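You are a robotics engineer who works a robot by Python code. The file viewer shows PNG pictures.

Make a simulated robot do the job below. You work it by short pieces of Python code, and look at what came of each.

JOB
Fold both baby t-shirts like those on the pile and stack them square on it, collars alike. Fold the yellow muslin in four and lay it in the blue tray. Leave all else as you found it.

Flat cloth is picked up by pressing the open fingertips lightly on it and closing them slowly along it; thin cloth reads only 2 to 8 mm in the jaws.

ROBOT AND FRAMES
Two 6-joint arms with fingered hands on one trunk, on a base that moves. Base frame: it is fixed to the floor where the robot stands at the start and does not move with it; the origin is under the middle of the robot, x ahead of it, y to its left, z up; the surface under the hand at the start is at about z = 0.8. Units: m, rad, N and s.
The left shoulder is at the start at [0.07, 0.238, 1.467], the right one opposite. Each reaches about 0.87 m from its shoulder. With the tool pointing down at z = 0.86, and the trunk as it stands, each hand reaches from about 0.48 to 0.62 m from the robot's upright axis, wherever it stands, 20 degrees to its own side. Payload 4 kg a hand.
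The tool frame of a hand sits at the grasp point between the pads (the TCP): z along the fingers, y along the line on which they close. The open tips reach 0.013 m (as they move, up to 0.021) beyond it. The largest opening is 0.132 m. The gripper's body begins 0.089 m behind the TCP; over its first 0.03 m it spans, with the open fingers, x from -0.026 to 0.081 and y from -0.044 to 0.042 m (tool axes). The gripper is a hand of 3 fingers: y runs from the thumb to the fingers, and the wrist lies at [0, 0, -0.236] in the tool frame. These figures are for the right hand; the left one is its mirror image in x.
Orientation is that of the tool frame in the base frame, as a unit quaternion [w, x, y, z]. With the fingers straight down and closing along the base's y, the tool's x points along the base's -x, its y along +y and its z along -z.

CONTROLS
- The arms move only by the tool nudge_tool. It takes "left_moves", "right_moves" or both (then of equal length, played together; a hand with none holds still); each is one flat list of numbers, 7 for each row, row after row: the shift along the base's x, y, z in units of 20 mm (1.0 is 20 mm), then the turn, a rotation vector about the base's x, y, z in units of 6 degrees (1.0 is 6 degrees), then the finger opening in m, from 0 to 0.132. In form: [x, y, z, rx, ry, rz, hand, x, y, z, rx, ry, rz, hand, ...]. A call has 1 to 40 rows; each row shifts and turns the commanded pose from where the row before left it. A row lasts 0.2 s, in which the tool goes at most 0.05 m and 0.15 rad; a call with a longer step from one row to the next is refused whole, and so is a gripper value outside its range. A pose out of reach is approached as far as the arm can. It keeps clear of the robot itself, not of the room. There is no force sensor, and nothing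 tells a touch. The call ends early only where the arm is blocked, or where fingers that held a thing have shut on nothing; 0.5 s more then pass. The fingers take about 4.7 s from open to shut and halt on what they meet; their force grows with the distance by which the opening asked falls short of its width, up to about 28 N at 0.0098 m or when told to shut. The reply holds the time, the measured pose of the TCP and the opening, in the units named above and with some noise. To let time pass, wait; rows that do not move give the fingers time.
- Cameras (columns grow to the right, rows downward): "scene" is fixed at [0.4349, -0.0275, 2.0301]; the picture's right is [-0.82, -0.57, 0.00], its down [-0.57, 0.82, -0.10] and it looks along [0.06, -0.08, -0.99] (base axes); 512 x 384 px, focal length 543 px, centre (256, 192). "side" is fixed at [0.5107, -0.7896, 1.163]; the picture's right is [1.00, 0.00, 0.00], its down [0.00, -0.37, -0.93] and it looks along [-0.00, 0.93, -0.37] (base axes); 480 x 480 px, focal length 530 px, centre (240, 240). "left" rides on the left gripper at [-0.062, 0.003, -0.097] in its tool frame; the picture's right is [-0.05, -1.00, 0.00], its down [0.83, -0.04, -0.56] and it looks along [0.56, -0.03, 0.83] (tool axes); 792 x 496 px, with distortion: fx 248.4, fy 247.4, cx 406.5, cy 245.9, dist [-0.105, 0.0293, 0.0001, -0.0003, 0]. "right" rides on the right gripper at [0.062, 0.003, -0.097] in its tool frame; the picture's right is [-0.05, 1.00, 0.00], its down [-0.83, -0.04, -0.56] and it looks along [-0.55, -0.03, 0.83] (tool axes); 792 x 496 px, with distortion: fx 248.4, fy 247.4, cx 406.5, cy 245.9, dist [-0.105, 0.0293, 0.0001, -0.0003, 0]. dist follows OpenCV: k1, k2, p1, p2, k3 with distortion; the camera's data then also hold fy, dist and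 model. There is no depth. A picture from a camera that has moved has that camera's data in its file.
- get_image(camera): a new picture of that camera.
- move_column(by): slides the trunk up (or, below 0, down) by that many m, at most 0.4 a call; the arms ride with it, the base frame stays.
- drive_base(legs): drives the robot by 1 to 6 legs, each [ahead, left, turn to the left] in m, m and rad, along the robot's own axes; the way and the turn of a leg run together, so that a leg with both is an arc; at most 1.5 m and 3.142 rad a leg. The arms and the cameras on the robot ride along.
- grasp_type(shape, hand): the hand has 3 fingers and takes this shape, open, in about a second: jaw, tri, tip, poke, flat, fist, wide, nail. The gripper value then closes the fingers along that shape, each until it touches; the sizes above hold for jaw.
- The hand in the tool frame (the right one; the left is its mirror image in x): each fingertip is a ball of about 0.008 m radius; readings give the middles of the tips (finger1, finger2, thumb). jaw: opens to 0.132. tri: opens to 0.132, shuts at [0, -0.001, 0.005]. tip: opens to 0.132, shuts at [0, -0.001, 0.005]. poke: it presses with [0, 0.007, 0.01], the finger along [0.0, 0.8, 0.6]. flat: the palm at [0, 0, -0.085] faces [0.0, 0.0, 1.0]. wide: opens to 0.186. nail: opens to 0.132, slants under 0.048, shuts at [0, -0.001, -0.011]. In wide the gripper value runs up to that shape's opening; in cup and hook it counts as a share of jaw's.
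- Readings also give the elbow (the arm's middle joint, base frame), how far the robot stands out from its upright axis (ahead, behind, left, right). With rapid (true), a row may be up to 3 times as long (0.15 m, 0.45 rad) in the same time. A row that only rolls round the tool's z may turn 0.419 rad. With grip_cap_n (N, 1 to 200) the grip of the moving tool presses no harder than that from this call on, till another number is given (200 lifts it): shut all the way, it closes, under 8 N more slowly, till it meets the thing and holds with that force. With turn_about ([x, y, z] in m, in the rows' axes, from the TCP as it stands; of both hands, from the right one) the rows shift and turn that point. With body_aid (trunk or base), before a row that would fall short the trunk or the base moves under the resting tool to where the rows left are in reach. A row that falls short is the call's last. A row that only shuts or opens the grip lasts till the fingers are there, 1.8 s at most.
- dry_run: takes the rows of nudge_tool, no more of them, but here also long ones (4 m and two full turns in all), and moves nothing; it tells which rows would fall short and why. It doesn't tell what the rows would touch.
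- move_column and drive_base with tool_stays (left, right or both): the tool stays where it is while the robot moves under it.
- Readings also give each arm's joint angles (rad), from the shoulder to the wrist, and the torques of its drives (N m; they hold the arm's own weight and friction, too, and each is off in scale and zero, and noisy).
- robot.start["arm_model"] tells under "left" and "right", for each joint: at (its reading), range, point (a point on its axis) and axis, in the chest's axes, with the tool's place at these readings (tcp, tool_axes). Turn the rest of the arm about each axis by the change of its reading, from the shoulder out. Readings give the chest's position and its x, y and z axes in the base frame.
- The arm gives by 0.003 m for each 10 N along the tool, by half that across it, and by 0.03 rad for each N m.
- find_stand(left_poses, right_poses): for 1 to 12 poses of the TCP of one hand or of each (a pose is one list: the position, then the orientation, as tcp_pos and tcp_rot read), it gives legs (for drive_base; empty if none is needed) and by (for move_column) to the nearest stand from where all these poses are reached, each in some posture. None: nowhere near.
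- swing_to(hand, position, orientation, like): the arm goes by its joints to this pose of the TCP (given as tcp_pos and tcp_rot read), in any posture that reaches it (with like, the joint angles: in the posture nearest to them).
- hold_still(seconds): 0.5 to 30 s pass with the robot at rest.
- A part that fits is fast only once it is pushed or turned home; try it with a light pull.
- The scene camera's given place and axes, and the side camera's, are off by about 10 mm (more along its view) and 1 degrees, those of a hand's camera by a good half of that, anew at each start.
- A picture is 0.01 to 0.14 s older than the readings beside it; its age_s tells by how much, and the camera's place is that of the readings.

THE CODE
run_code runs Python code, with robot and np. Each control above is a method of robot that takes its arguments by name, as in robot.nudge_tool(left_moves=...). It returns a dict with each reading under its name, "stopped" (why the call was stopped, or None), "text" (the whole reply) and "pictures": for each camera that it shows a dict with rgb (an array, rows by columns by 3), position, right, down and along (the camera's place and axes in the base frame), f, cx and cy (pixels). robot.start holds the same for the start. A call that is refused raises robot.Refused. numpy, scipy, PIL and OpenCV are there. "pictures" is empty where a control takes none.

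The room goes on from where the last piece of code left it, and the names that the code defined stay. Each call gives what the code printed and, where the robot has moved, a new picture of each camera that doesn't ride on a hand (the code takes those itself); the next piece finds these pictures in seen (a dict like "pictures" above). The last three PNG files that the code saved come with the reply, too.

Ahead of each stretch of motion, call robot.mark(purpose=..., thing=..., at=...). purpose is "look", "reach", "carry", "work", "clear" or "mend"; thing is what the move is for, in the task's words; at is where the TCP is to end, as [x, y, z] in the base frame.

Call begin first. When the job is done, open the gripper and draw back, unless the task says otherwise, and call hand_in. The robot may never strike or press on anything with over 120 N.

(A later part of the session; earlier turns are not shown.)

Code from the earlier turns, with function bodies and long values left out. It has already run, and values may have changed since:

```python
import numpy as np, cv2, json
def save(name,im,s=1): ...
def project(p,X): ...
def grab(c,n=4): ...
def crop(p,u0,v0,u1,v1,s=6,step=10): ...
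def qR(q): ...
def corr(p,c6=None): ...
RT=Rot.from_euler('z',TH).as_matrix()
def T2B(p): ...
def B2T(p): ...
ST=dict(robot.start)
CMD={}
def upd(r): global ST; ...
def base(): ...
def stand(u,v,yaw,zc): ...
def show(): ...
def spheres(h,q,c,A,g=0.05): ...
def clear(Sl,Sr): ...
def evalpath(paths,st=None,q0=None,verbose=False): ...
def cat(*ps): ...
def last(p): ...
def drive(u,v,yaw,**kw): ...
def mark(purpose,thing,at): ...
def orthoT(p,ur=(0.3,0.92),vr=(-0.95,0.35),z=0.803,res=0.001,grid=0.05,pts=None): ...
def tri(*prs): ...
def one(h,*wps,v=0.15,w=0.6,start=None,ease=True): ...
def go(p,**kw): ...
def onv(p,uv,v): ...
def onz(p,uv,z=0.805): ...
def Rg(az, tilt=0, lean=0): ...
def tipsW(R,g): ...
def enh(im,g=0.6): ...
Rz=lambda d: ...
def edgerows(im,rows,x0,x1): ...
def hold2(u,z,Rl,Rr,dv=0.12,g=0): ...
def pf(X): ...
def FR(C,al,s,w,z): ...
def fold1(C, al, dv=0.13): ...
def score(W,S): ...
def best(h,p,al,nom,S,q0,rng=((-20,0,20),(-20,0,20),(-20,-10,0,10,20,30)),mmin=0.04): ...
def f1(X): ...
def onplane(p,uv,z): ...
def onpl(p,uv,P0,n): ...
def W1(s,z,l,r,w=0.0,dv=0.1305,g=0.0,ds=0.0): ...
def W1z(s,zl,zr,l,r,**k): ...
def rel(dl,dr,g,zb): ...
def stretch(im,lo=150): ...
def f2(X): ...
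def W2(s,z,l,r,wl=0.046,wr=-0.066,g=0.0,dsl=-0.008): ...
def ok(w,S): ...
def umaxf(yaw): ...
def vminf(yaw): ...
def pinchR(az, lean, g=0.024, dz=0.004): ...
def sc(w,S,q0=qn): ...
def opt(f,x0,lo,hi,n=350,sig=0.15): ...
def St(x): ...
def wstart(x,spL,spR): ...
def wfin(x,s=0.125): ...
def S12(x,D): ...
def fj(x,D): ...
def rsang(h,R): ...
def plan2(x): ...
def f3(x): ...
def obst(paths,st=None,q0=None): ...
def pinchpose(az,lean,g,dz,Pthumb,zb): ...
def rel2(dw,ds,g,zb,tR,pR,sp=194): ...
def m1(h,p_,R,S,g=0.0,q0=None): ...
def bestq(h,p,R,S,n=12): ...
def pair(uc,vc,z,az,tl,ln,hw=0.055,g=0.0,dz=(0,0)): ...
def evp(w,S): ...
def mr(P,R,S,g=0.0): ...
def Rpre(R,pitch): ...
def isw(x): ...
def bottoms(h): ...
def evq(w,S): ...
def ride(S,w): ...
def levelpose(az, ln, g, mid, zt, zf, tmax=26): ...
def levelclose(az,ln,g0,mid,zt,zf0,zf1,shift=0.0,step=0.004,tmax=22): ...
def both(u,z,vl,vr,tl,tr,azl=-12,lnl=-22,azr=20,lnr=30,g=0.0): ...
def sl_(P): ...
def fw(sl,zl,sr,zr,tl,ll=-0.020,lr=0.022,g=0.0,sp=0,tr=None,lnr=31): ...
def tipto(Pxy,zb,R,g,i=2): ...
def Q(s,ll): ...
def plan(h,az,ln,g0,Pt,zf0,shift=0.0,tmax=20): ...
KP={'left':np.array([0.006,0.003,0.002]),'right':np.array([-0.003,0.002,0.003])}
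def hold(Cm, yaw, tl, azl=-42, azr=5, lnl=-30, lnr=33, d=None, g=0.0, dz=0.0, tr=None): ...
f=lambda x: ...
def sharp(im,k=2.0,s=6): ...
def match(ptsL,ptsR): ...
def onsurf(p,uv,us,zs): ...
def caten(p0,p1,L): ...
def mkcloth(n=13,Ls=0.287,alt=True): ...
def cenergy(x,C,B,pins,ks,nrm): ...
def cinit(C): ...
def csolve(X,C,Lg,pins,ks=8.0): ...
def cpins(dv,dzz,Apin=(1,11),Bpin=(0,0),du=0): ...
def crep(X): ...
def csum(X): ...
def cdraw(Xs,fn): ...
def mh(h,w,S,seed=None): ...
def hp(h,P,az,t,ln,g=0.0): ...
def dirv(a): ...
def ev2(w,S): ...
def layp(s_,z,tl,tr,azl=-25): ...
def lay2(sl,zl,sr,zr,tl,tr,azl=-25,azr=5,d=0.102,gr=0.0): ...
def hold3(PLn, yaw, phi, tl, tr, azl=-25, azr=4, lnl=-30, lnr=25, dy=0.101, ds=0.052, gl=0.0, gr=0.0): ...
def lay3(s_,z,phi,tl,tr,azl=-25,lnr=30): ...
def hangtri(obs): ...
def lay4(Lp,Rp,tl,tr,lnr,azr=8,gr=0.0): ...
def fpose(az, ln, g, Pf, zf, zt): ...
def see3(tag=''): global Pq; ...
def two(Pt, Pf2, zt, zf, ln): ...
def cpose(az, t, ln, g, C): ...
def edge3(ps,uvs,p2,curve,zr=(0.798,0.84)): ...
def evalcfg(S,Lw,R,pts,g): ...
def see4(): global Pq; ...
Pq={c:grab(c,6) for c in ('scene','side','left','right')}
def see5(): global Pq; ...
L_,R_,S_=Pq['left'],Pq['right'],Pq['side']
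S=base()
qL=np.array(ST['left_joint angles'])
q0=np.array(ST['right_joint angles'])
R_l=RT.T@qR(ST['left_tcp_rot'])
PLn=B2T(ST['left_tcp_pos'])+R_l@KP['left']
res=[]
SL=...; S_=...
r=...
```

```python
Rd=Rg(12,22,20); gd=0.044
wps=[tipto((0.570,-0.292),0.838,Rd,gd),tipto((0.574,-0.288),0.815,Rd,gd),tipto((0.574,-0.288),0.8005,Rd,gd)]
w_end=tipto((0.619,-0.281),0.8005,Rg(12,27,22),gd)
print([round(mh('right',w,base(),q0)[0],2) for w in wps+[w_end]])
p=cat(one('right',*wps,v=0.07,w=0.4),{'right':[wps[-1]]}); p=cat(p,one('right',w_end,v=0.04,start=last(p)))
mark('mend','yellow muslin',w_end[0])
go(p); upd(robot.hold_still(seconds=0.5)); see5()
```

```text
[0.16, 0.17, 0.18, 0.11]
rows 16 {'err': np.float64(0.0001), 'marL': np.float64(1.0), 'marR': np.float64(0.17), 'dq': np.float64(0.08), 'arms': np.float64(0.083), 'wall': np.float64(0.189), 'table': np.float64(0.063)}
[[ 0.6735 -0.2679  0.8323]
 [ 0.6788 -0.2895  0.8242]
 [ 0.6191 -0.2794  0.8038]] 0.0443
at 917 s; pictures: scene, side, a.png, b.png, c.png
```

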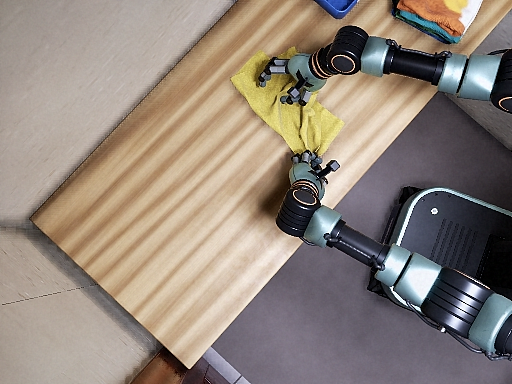

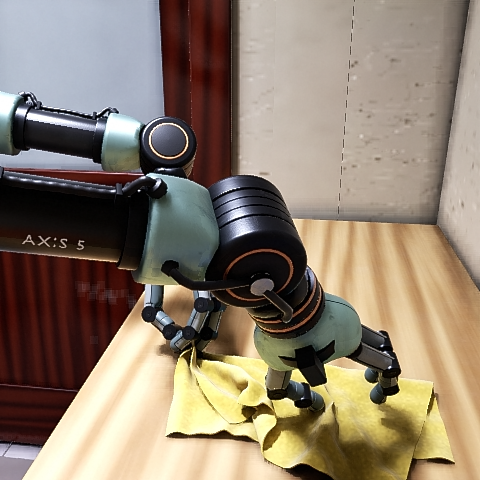

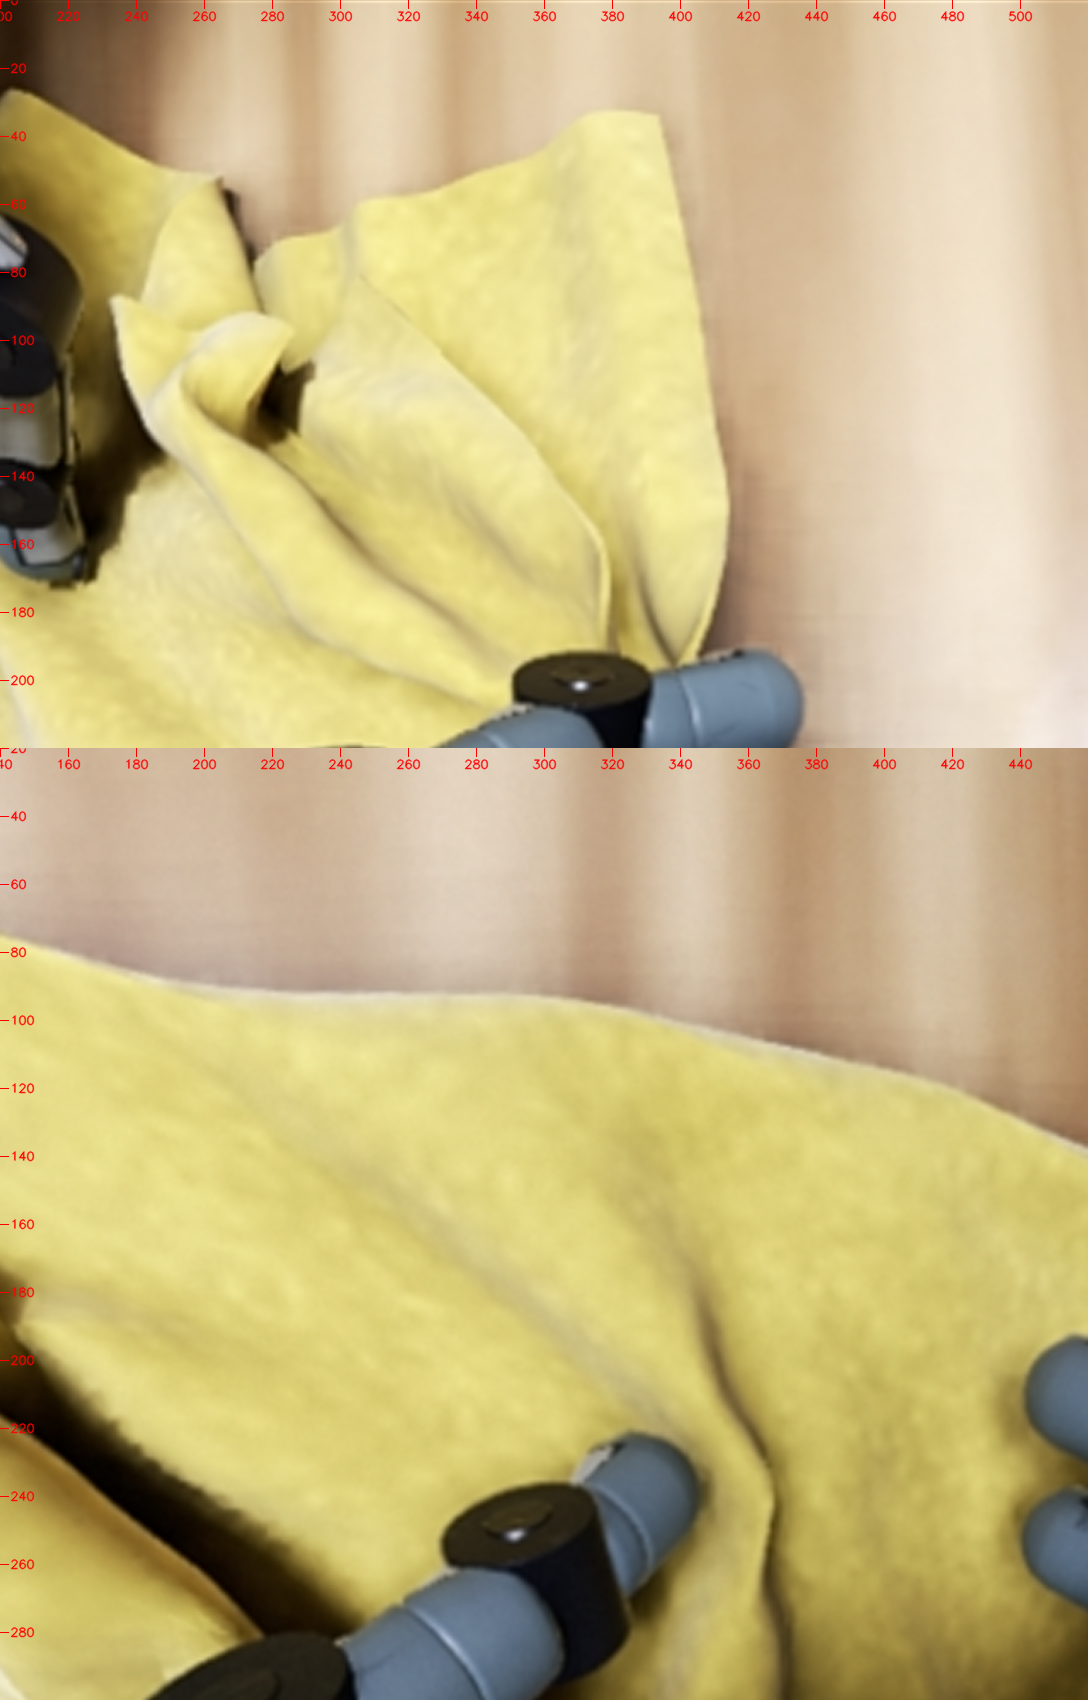

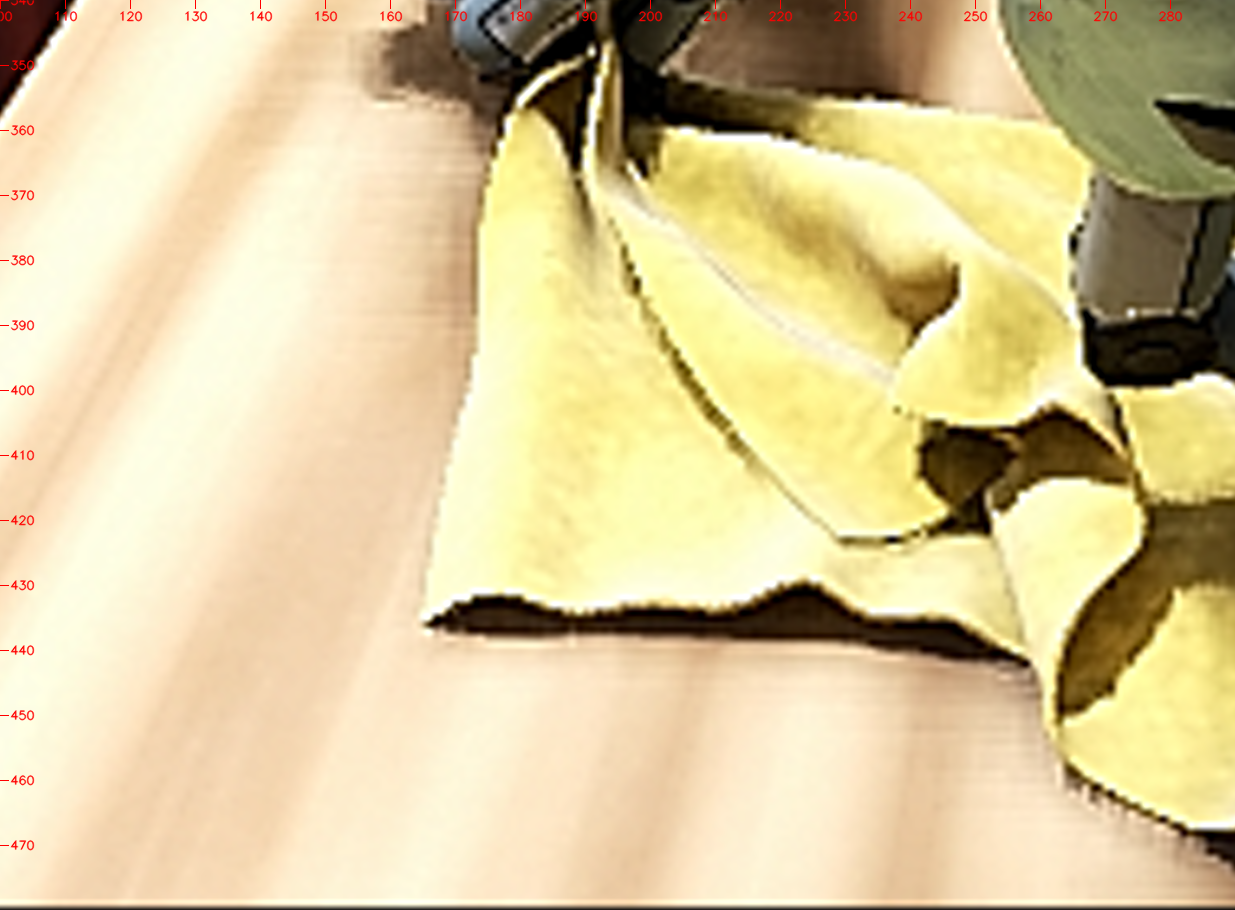

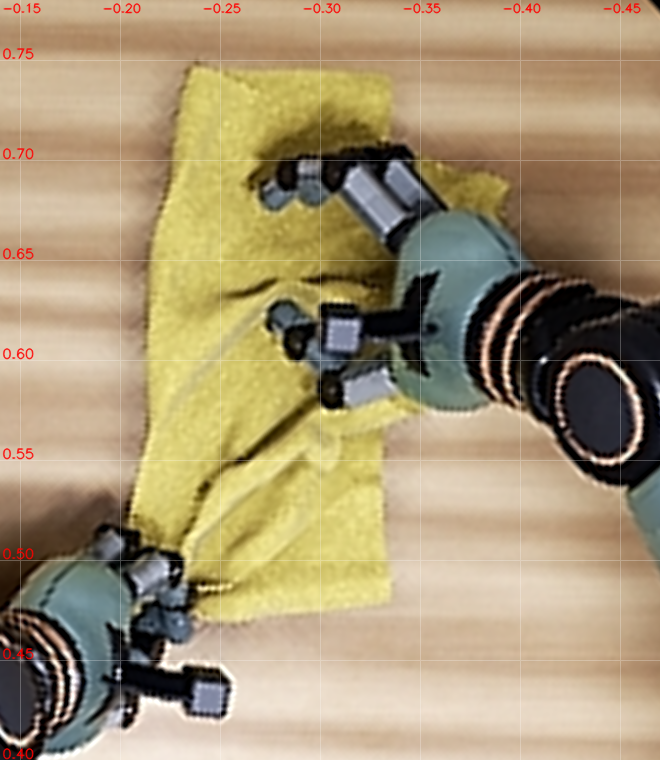

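```python
L_,R_,S_=Pq['left'],Pq['right'],Pq['side']
print('A corner',tri((L_,(305,80)),(S_,(229,423))))
print('B corner',tri((L_,(394,34)),(S_,(165,436))))
print('overhang',tri((L_,(286,98)),(S_,(238,403))),tri((L_,(233,87)),(S_,(262,403))))
for uv in [(330,103),(355,130),(376,158)]: print('A hem',f(onz(L_,uv,0.811)))
for uv in [(402,70),(410,110),(414,145)]: print('B hem',f(onz(L_,uv,0.804)))
for uv in [(200,433),(240,435),(258,441)]: print('B side',f(onz(S_,uv,0.805)))
T0=np.array((0.538,-0.293)); T1=np.array((0.492,-0.312))
for F2 in ((0.597,-0.300),(0.592,-0.305)):
  for ln in (10,15):
    for dz in (0,-0.04):
        c_,A_=base(); S_b=(c_+[0,0,dz],A_)
        print(F2,ln,dz,[round(mh('right',two(T,F2,0.8039,0.8028,ln),S_b,q0)[0],2) for T in (T0,T1)],round(mh('left',CMD['left'],S_b,qL)[0],2))
```

```text
A corner (array([ 0.5379, -0.3174,  0.8089]), array([0.0001, 0.0001]))
B corner (array([ 0.4791, -0.3353,  0.8024]), array([0.0001, 0.0001]))
overhang (array([ 0.5442, -0.3007,  0.8196]), array([0.0003, 0.0003])) (array([ 0.5703, -0.3095,  0.831 ]), array([0.0021, 0.0021]))
A hem (0.519, -0.296)
A hem (0.503, -0.275)
A hem (0.492, -0.257)
B hem (0.475, -0.309)
B hem (0.472, -0.284)
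B hem (0.472, -0.263)
B side (0.512, -0.33)
B side (0.55, -0.328)
B side (0.567, -0.334)
(0.597, -0.3) 10 0 [-0.32, 0.17] 0.11
(0.597, -0.3) 10 -0.04 [0.17, 0.16] 0.08
(0.597, -0.3) 15 0 [0.06, 0.2] 0.11
(0.597, -0.3) 15 -0.04 [0.19, 0.18] 0.08
(0.592, -0.305) 10 0 [-0.08, 0.17] 0.11
(0.592, -0.305) 10 -0.04 [0.16, 0.15] 0.08
(0.592, -0.305) 15 0 [0.19, 0.19] 0.11
(0.592, -0.305) 15 -0.04 [0.18, 0.18] 0.08
at 917 s; pictures: none, as the robot has not moved
```

```python
T0=np.array((0.533,-0.295)); T1=np.array((0.490,-0.3135)); F2=(0.596,-0.303)
up=tipto((0.612,-0.282),0.835,Rg(12,25,21),0.044)
wa=two(T0+[0.012,0],(0.607,-0.302),0.842,0.852,16); wa2=two(T0,F2,0.822,0.823,16); wb=two(T0,F2,0.8039,0.8029,16)
N=11
pull=[two(T0+(T1-T0)*k/N,F2,0.8039,0.8029,16-3*k/N) for k in range(1,N+1)]
pull=[(a[0],a[1],a[2]+0.004) for a in pull]
p=one('right',up,wa,wa2,v=0.09,w=0.5); p=cat(p,one('right',wb,v=0.04,start=last(p))); p=cat(p,{'right':[wb]+pull+[pull[-1]]})
print(evalpath(p)[0],round(wb[2],3),round(pull[-1][2],3))
mark('mend','yellow muslin',pull[-1][0])
go(p); upd(robot.hold_still(seconds=0.5)); see5()
```

```text
{'err': np.float64(0.0002), 'marL': np.float64(1.0), 'marR': np.float64(0.13), 'dq': np.float64(0.14), 'arms': np.float64(0.062), 'wall': np.float64(0.189), 'table': np.float64(0.065)} 0.045 0.093
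rows 26 {'err': np.float64(0.0002), 'marL': np.float64(1.0), 'marR': np.float64(0.13), 'dq': np.float64(0.14), 'arms': np.float64(0.062), 'wall': np.float64(0.189), 'table': np.float64(0.065)}
[[ 0.5946 -0.2811  0.8077]
 [ 0.5986 -0.3041  0.8021]
 [ 0.4898 -0.3148  0.8026]] 0.0916
at 924 s; pictures: scene, side, a.png, b.png, c.png
```

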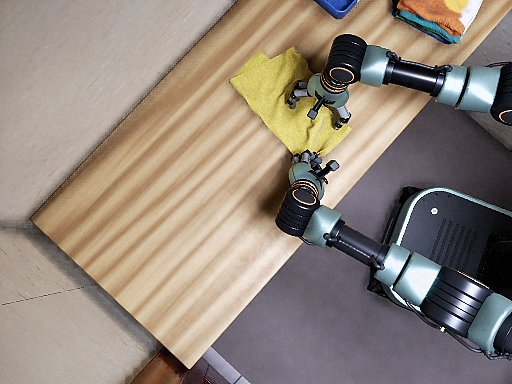

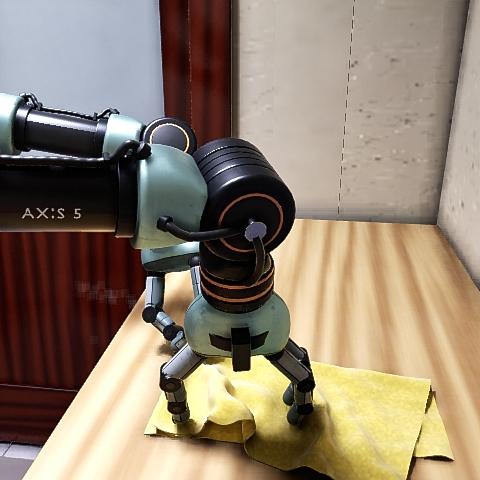

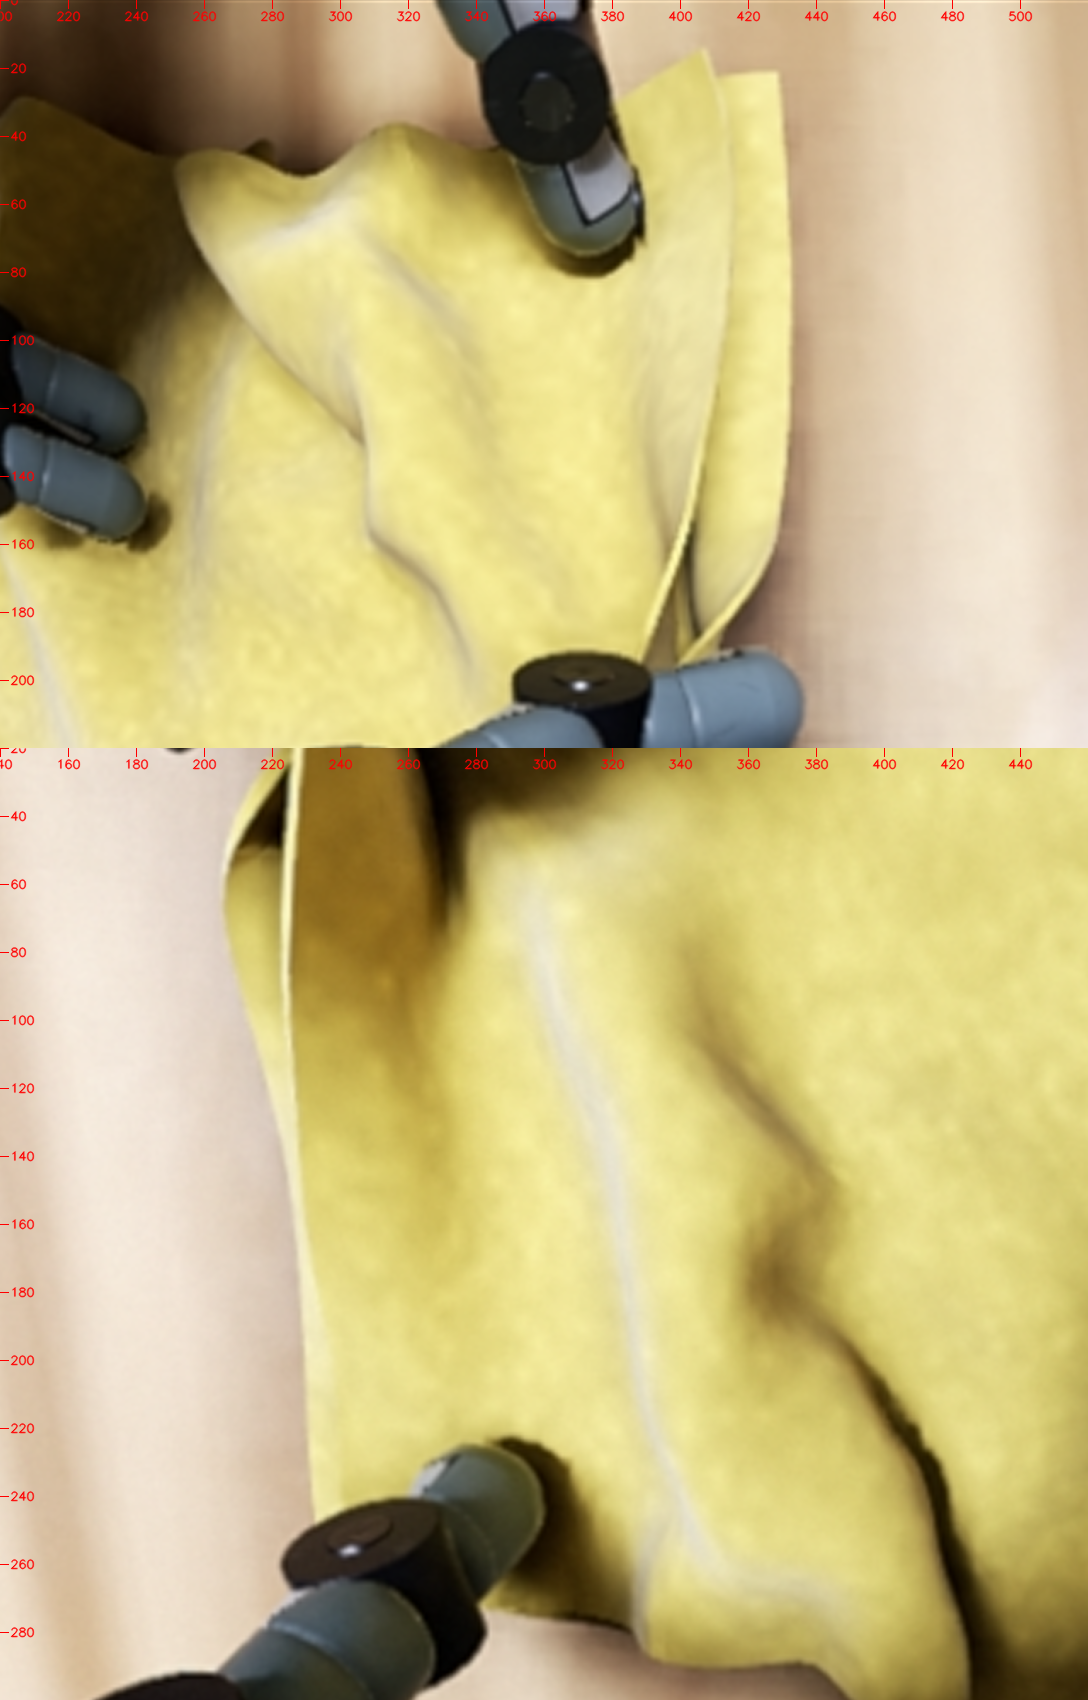

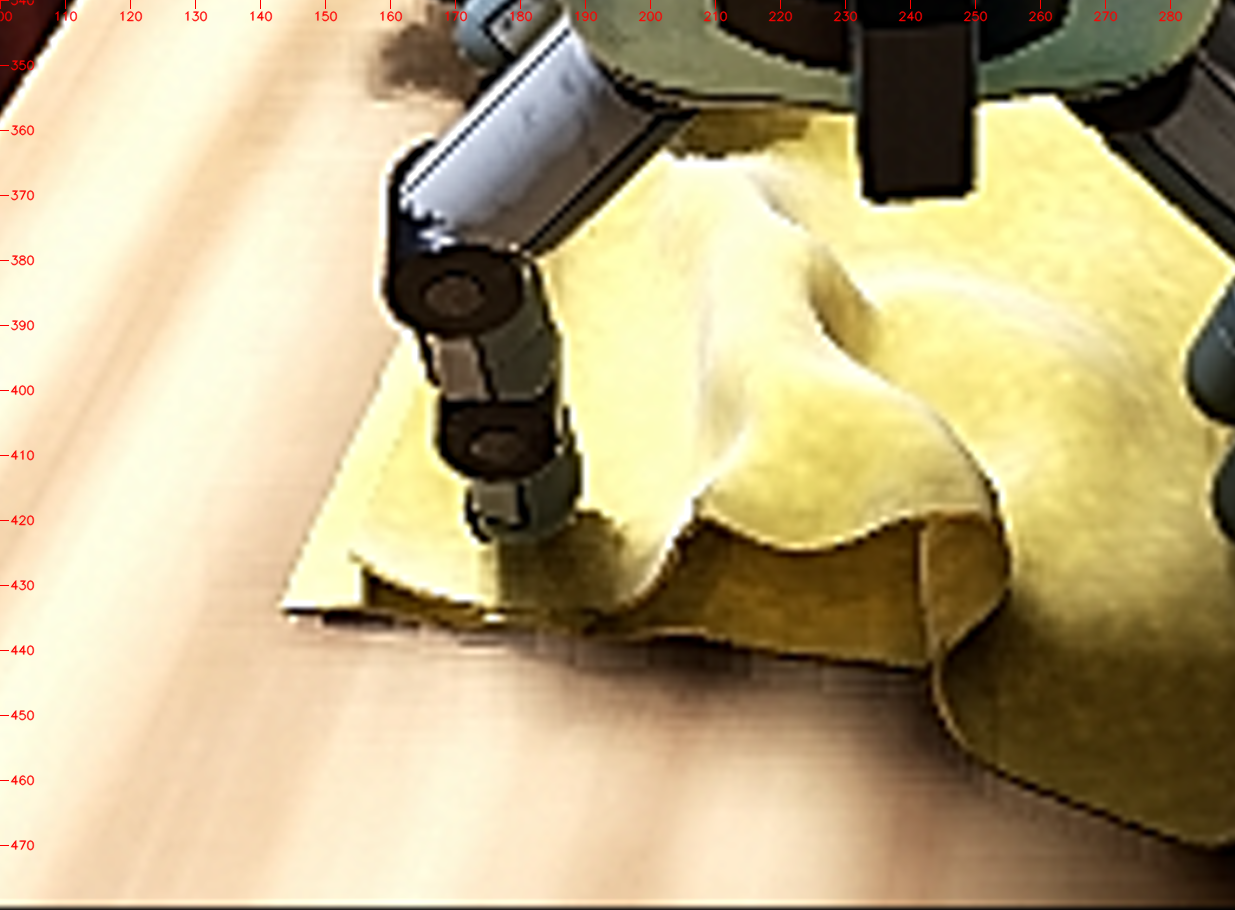

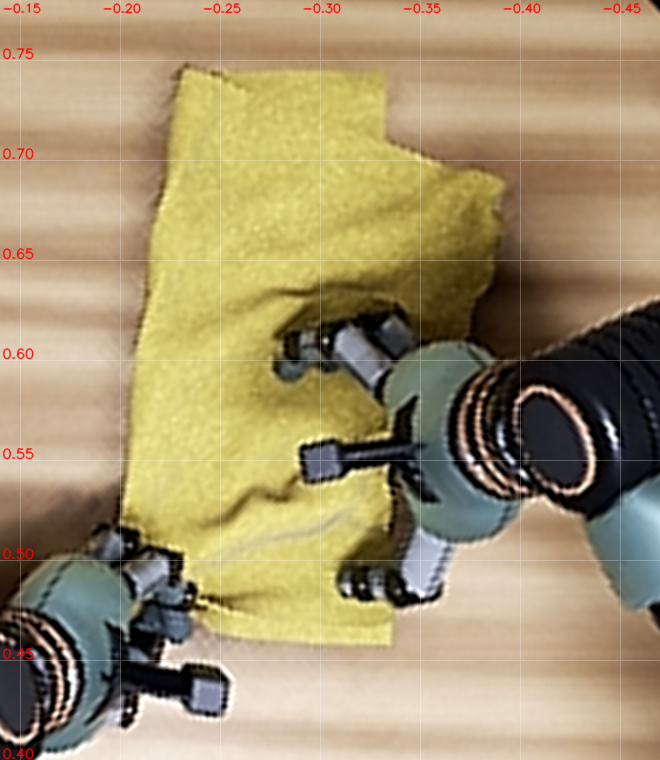

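```python
L_,R_,S_=Pq['left'],Pq['right'],Pq['side']
print('A corner',tri((L_,(408,15)),(S_,(154,425))),'B corner',tri((L_,(429,21)),(S_,(143,434))))
az,ln,g0=4,13,0.035
d=np.array(dirv(az)); Pt=np.array((0.4655,-0.3145)); mid=Pt+(g0/2+0.0085)*d
wd=levelpose(az,ln,g0,mid,0.8008,0.8010)
print(np.round(wd[0]+tipsW(wd[1],g0)-[0,0,0.008],4),mh('right',wd,base(),q0)[0])
cur=CMD['right']
w1=(cur[0]+[0,0,0.012],cur[1],0.092); w2=(cur[0]+[-0.012,-0.002,0.034],cur[1],0.075)
wu=(wd[0]+[-0.004,0,0.028],wd[1],g0); wm=(wd[0]+[-0.003,0,0.011],wd[1],g0)
p=one('right',w1,w2,wu,v=0.07,w=0.4); p=cat(p,{'right':[wu]}); p=cat(p,one('right',wm,wd,v=0.03,start=last(p)))
print(evalpath(p)[0])
mark('mend','yellow muslin',wd[0])
go(p); upd(robot.hold_still(seconds=0.5))
def see6():
    global Pq
    Pq={c:grab(c,8) for c in ('side','left','right')}
    save('a.png',np.vstack([crop(Pq['left'],260,0,460,130,5.5,10),crop(Pq['right'],290,150,490,300,5.5,10)]))
    save('b.png',crop(sharp(Pq['side']['rgb'],0.6,1.0),130,380,270,465,9,10))
    print(bottoms('right'),ST['right_gripper_width'])
see6()
```

```text
A corner (array([ 0.4682, -0.3331,  0.8124]), array([0.0001, 0.0001])) B corner (array([ 0.4579, -0.3355,  0.8025]), array([0.0003, 0.0003]))
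[[ 0.5165 -0.2996  0.8065]
 [ 0.5182 -0.3229  0.8011]
 [ 0.4655 -0.3142  0.8008]] 0.030814789410127753
{'err': np.float64(0.0002), 'marL': np.float64(1.0), 'marR': np.float64(0.01), 'dq': np.float64(0.08), 'arms': np.float64(0.029), 'wall': np.float64(0.24), 'table': np.float64(0.064)}
rows 19 {'err': np.float64(0.0002), 'marL': np.float64(1.0), 'marR': np.float64(0.01), 'dq': np.float64(0.08), 'arms': np.float64(0.029), 'wall': np.float64(0.24), 'table': np.float64(0.064)}
[[ 0.5171 -0.3001  0.8086]
 [ 0.5184 -0.3241  0.8023]
 [ 0.4664 -0.3153  0.8033]] 0.0353
at 928 s; pictures: scene, side, a.png, b.png
```

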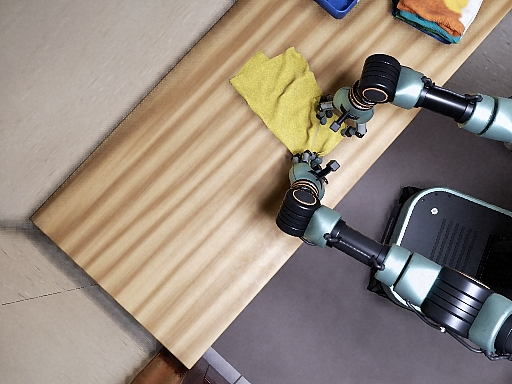

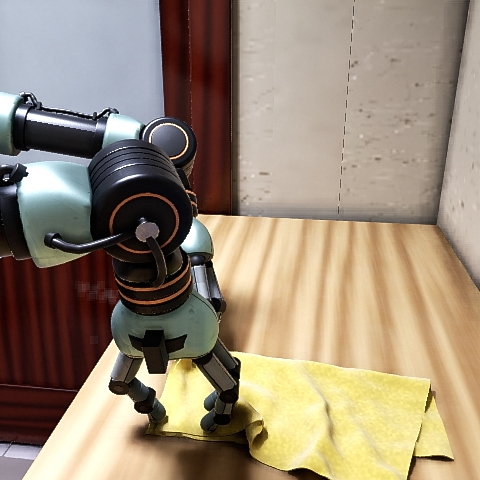

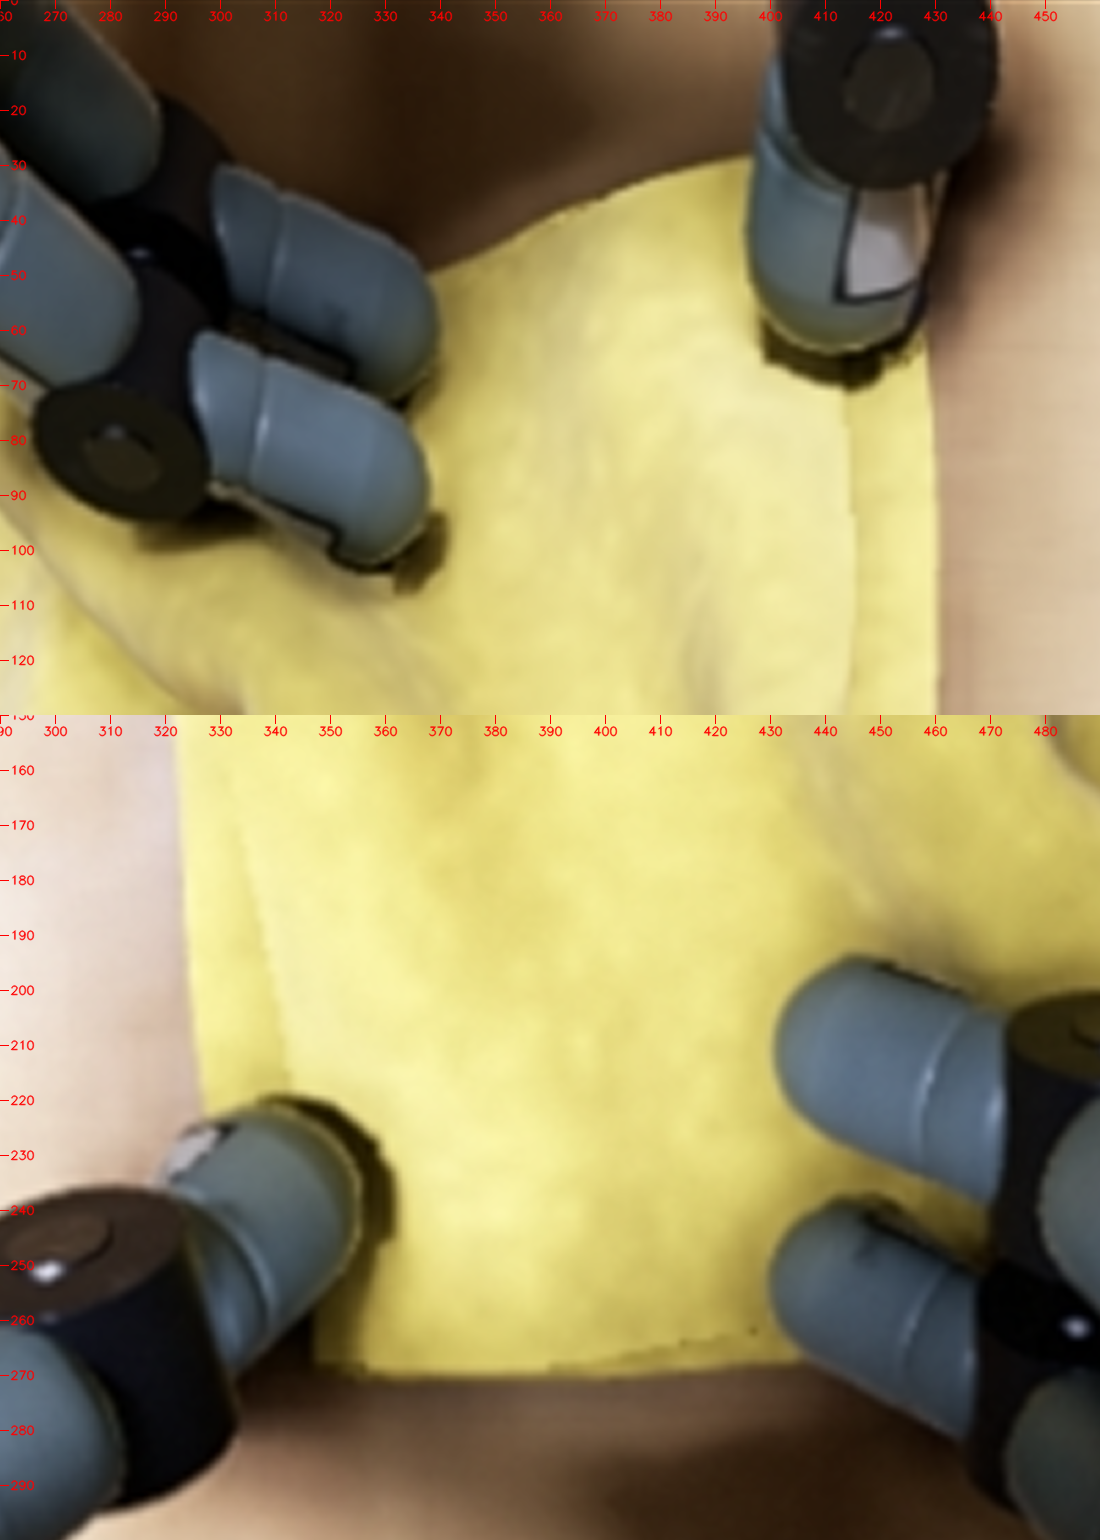

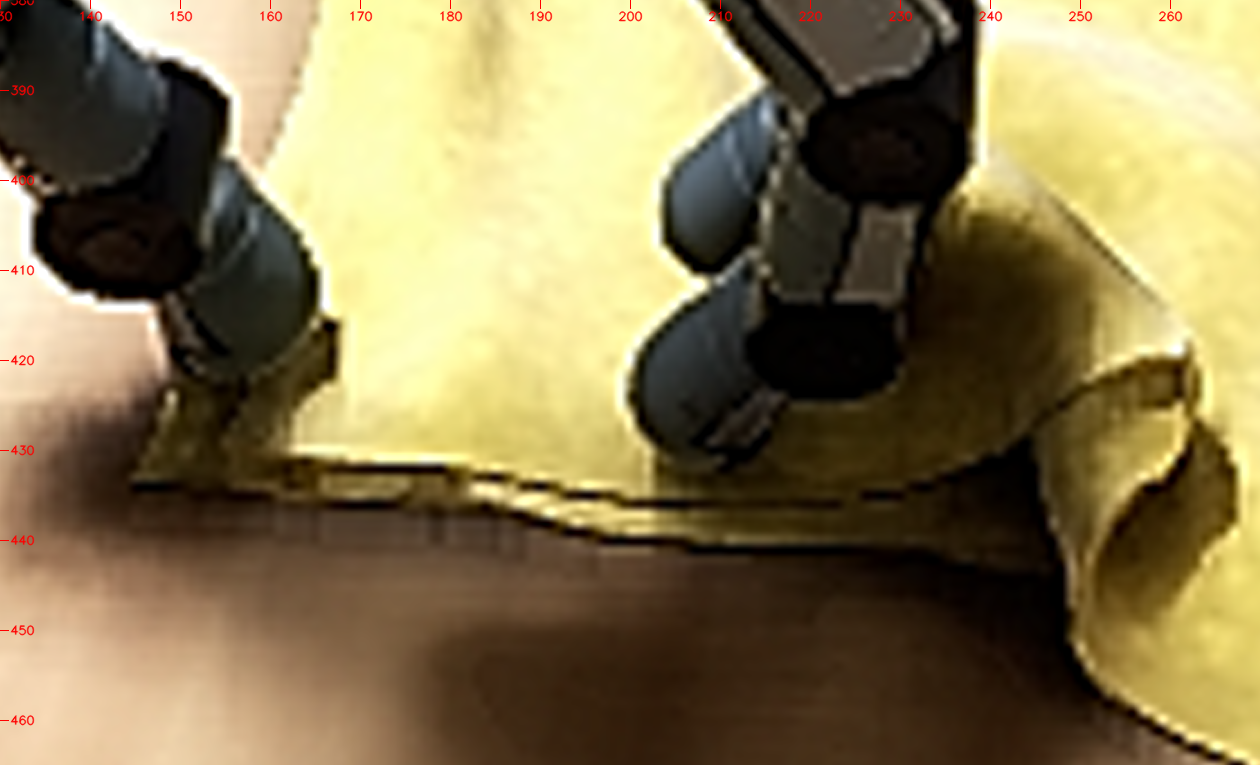

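```python
cl=levelclose(az,ln,g0,mid,0.8008,0.8010,0.8018,shift=g0/2)
for c in cl[::3]: print(np.round(c[0]+tipsW(c[1],c[2])-[0,0,0.008],4).tolist(),round(c[2],3))
mark('reach','yellow muslin',cl[-1][0])
go({'right':cl[:6]}); see6()
```

```text
[[0.5165, -0.2996, 0.8066], [0.5182, -0.3229, 0.8012], [0.4694, -0.3139, 0.8008]] 0.031
[[0.5165, -0.2996, 0.8069], [0.5181, -0.3229, 0.8015], [0.4811, -0.313, 0.8008]] 0.019
[[0.5165, -0.2996, 0.807], [0.5181, -0.323, 0.8016], [0.4928, -0.3122, 0.8008]] 0.008
[[0.5164, -0.2996, 0.8072], [0.518, -0.323, 0.8018], [0.5006, -0.3116, 0.8008]] 0.0
rows 6 {'err': np.float64(0.0001), 'marL': np.float64(1.0), 'marR': np.float64(0.01), 'dq': np.float64(0.02), 'arms': np.float64(0.032), 'wall': np.float64(0.239), 'table': np.float64(0.064)}
[[ 0.5127 -0.3007  0.8075]
 [ 0.5137 -0.3242  0.8025]
 [ 0.4941 -0.3139  0.8039]] 0.0118
at 930 s; pictures: scene, side, a.png, b.png
```

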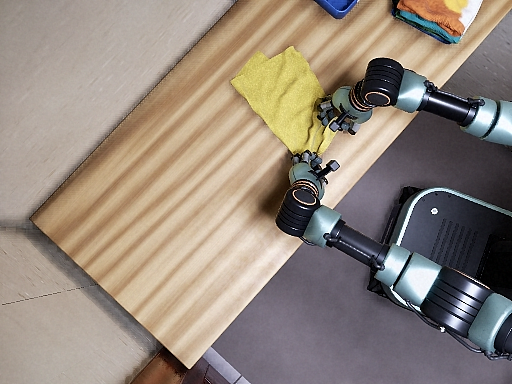

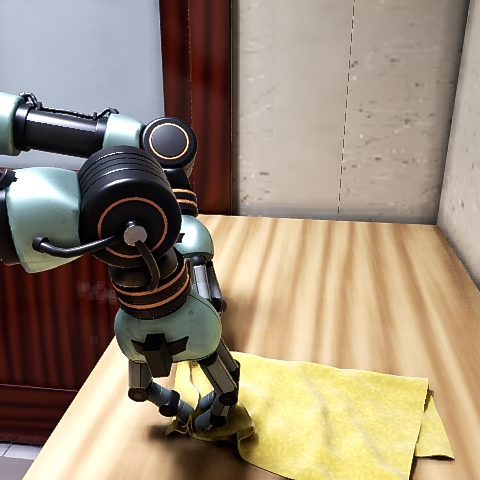

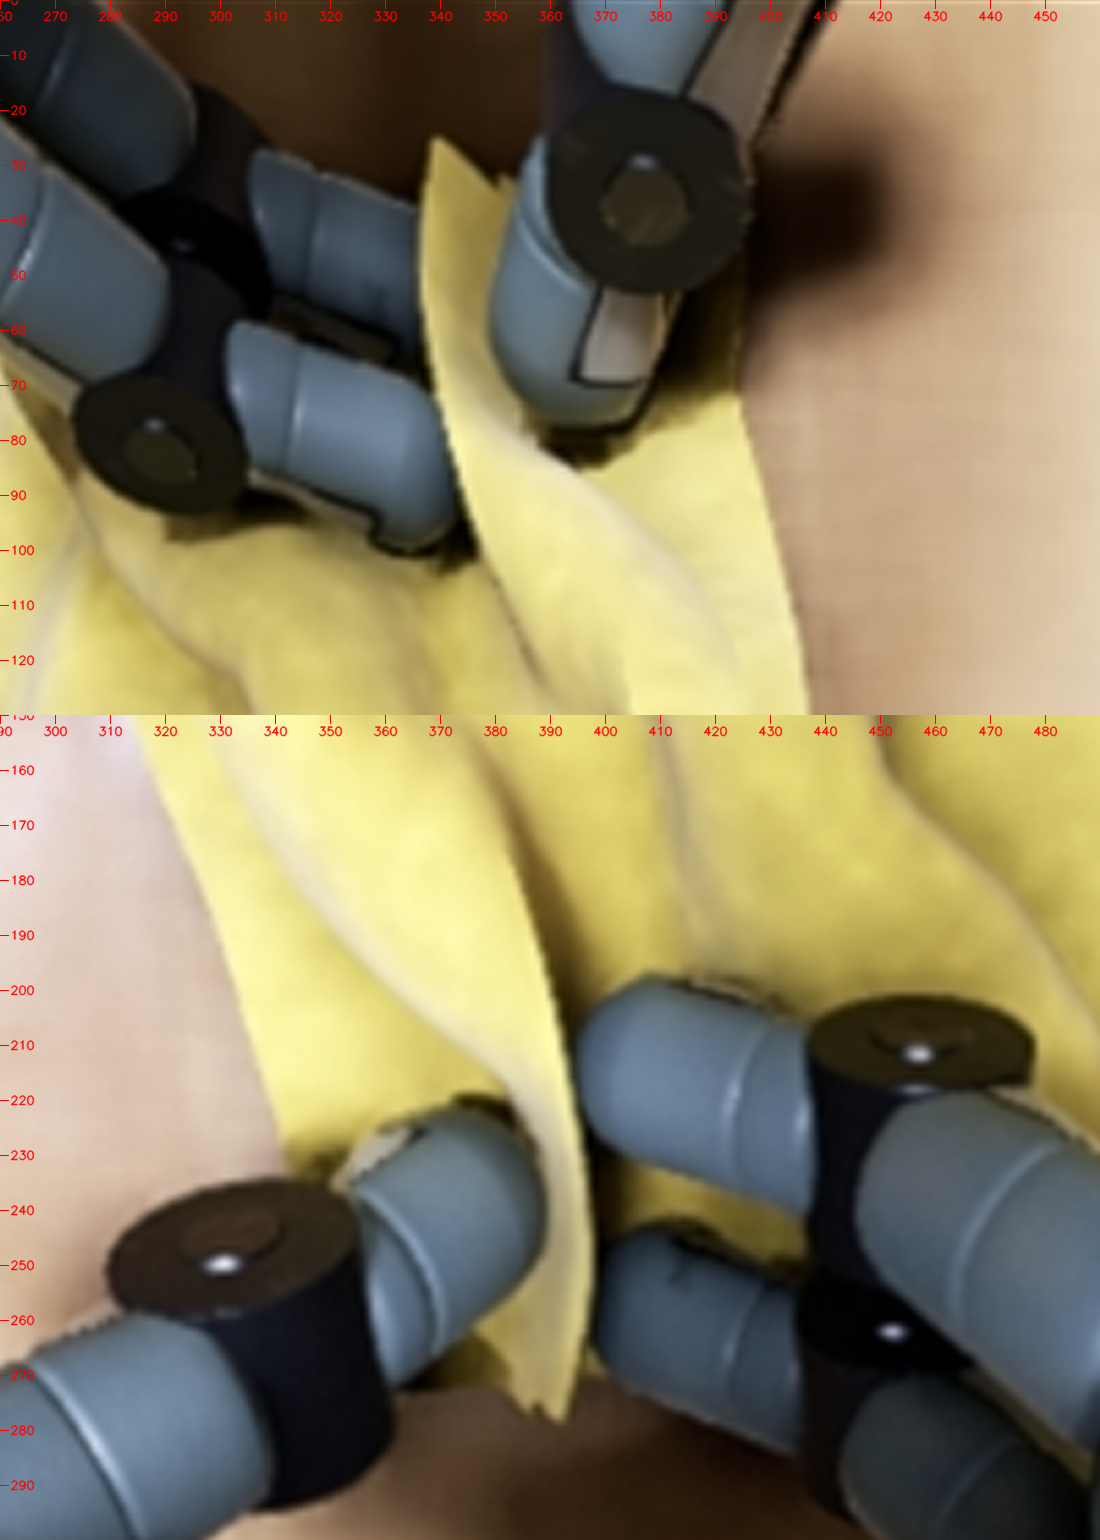

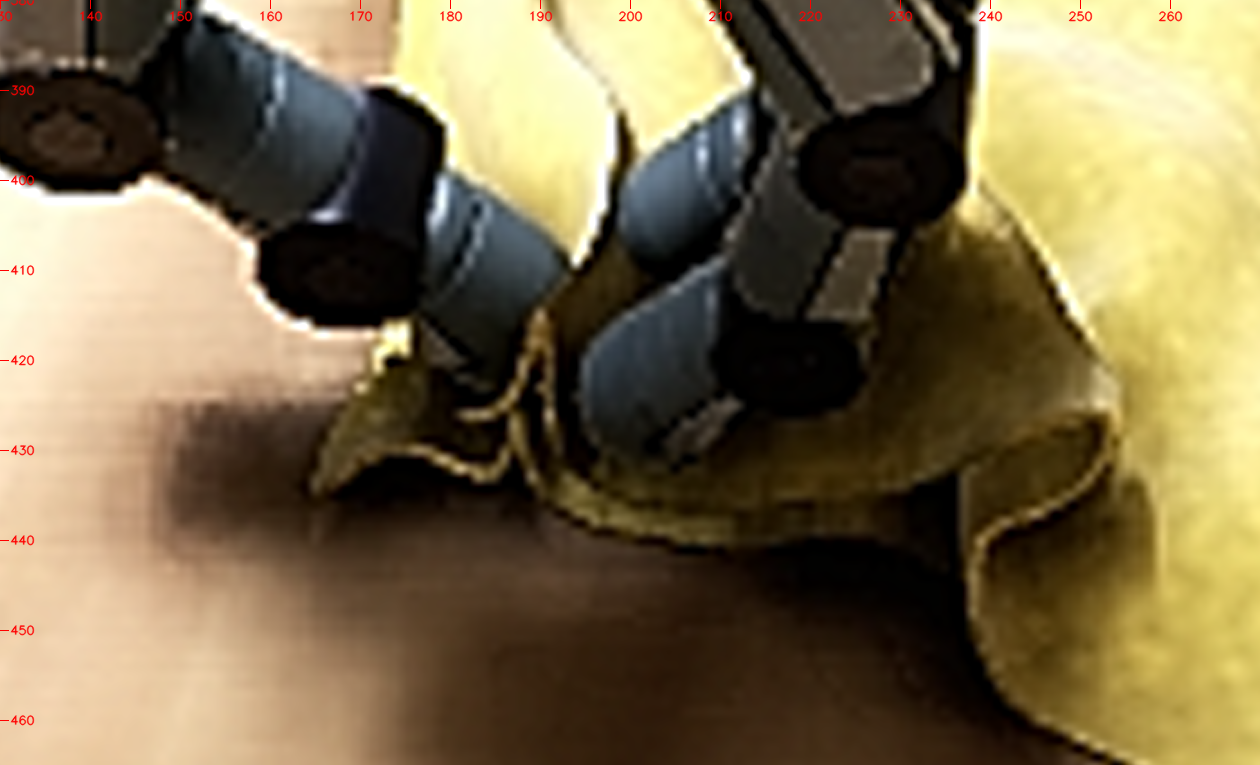

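```python
L_,R_=Pq['left'],Pq['right']; S_=grab('side',20)
print('A peak',tri((L_,(339,25)),(R_,(392,278)),(S_,(190,415))))
print('2nd',tri((L_,(351,32)),(R_,(387,275))),[np.round(project(corr(S_),T2B(tri((L_,(351,32)),(R_,(387,275)))[0])),1)])
for v in (-0.334,-0.330): print(v,onv(S_,(186,427),v),onv(S_,(184,433),v),onv(S_,(175,430),v),onv(S_,(165,435),v),onv(S_,(181,426),v))
save('b.png',crop(enh(sharp(S_['rgb'],0.6,1.0)),158,400,218,448,20,5))
save('a.png',crop(enh(grab('right',10)['rgb']),340,230,430,295,12,10))
```

```text
A peak (array([ 0.5027, -0.3285,  0.8242]), array([0.0006, 0.0004, 0.0003]))
2nd (array([ 0.5005, -0.3305,  0.8161]), array([0.0002, 0.0002])) [array([187.8, 422.9])]
-0.334 [ 0.4995 -0.334   0.8142] [ 0.4973 -0.334   0.8068] [ 0.4887 -0.334   0.8094] [ 0.4787 -0.334   0.8023] [ 0.4947 -0.334   0.8148]
-0.33 [ 0.4985 -0.33    0.8106] [ 0.4963 -0.33    0.8032] [ 0.4876 -0.33    0.8058] [ 0.4775 -0.33    0.7986] [ 0.4937 -0.33    0.8112]
at 930 s; pictures: b.png, a.png
```

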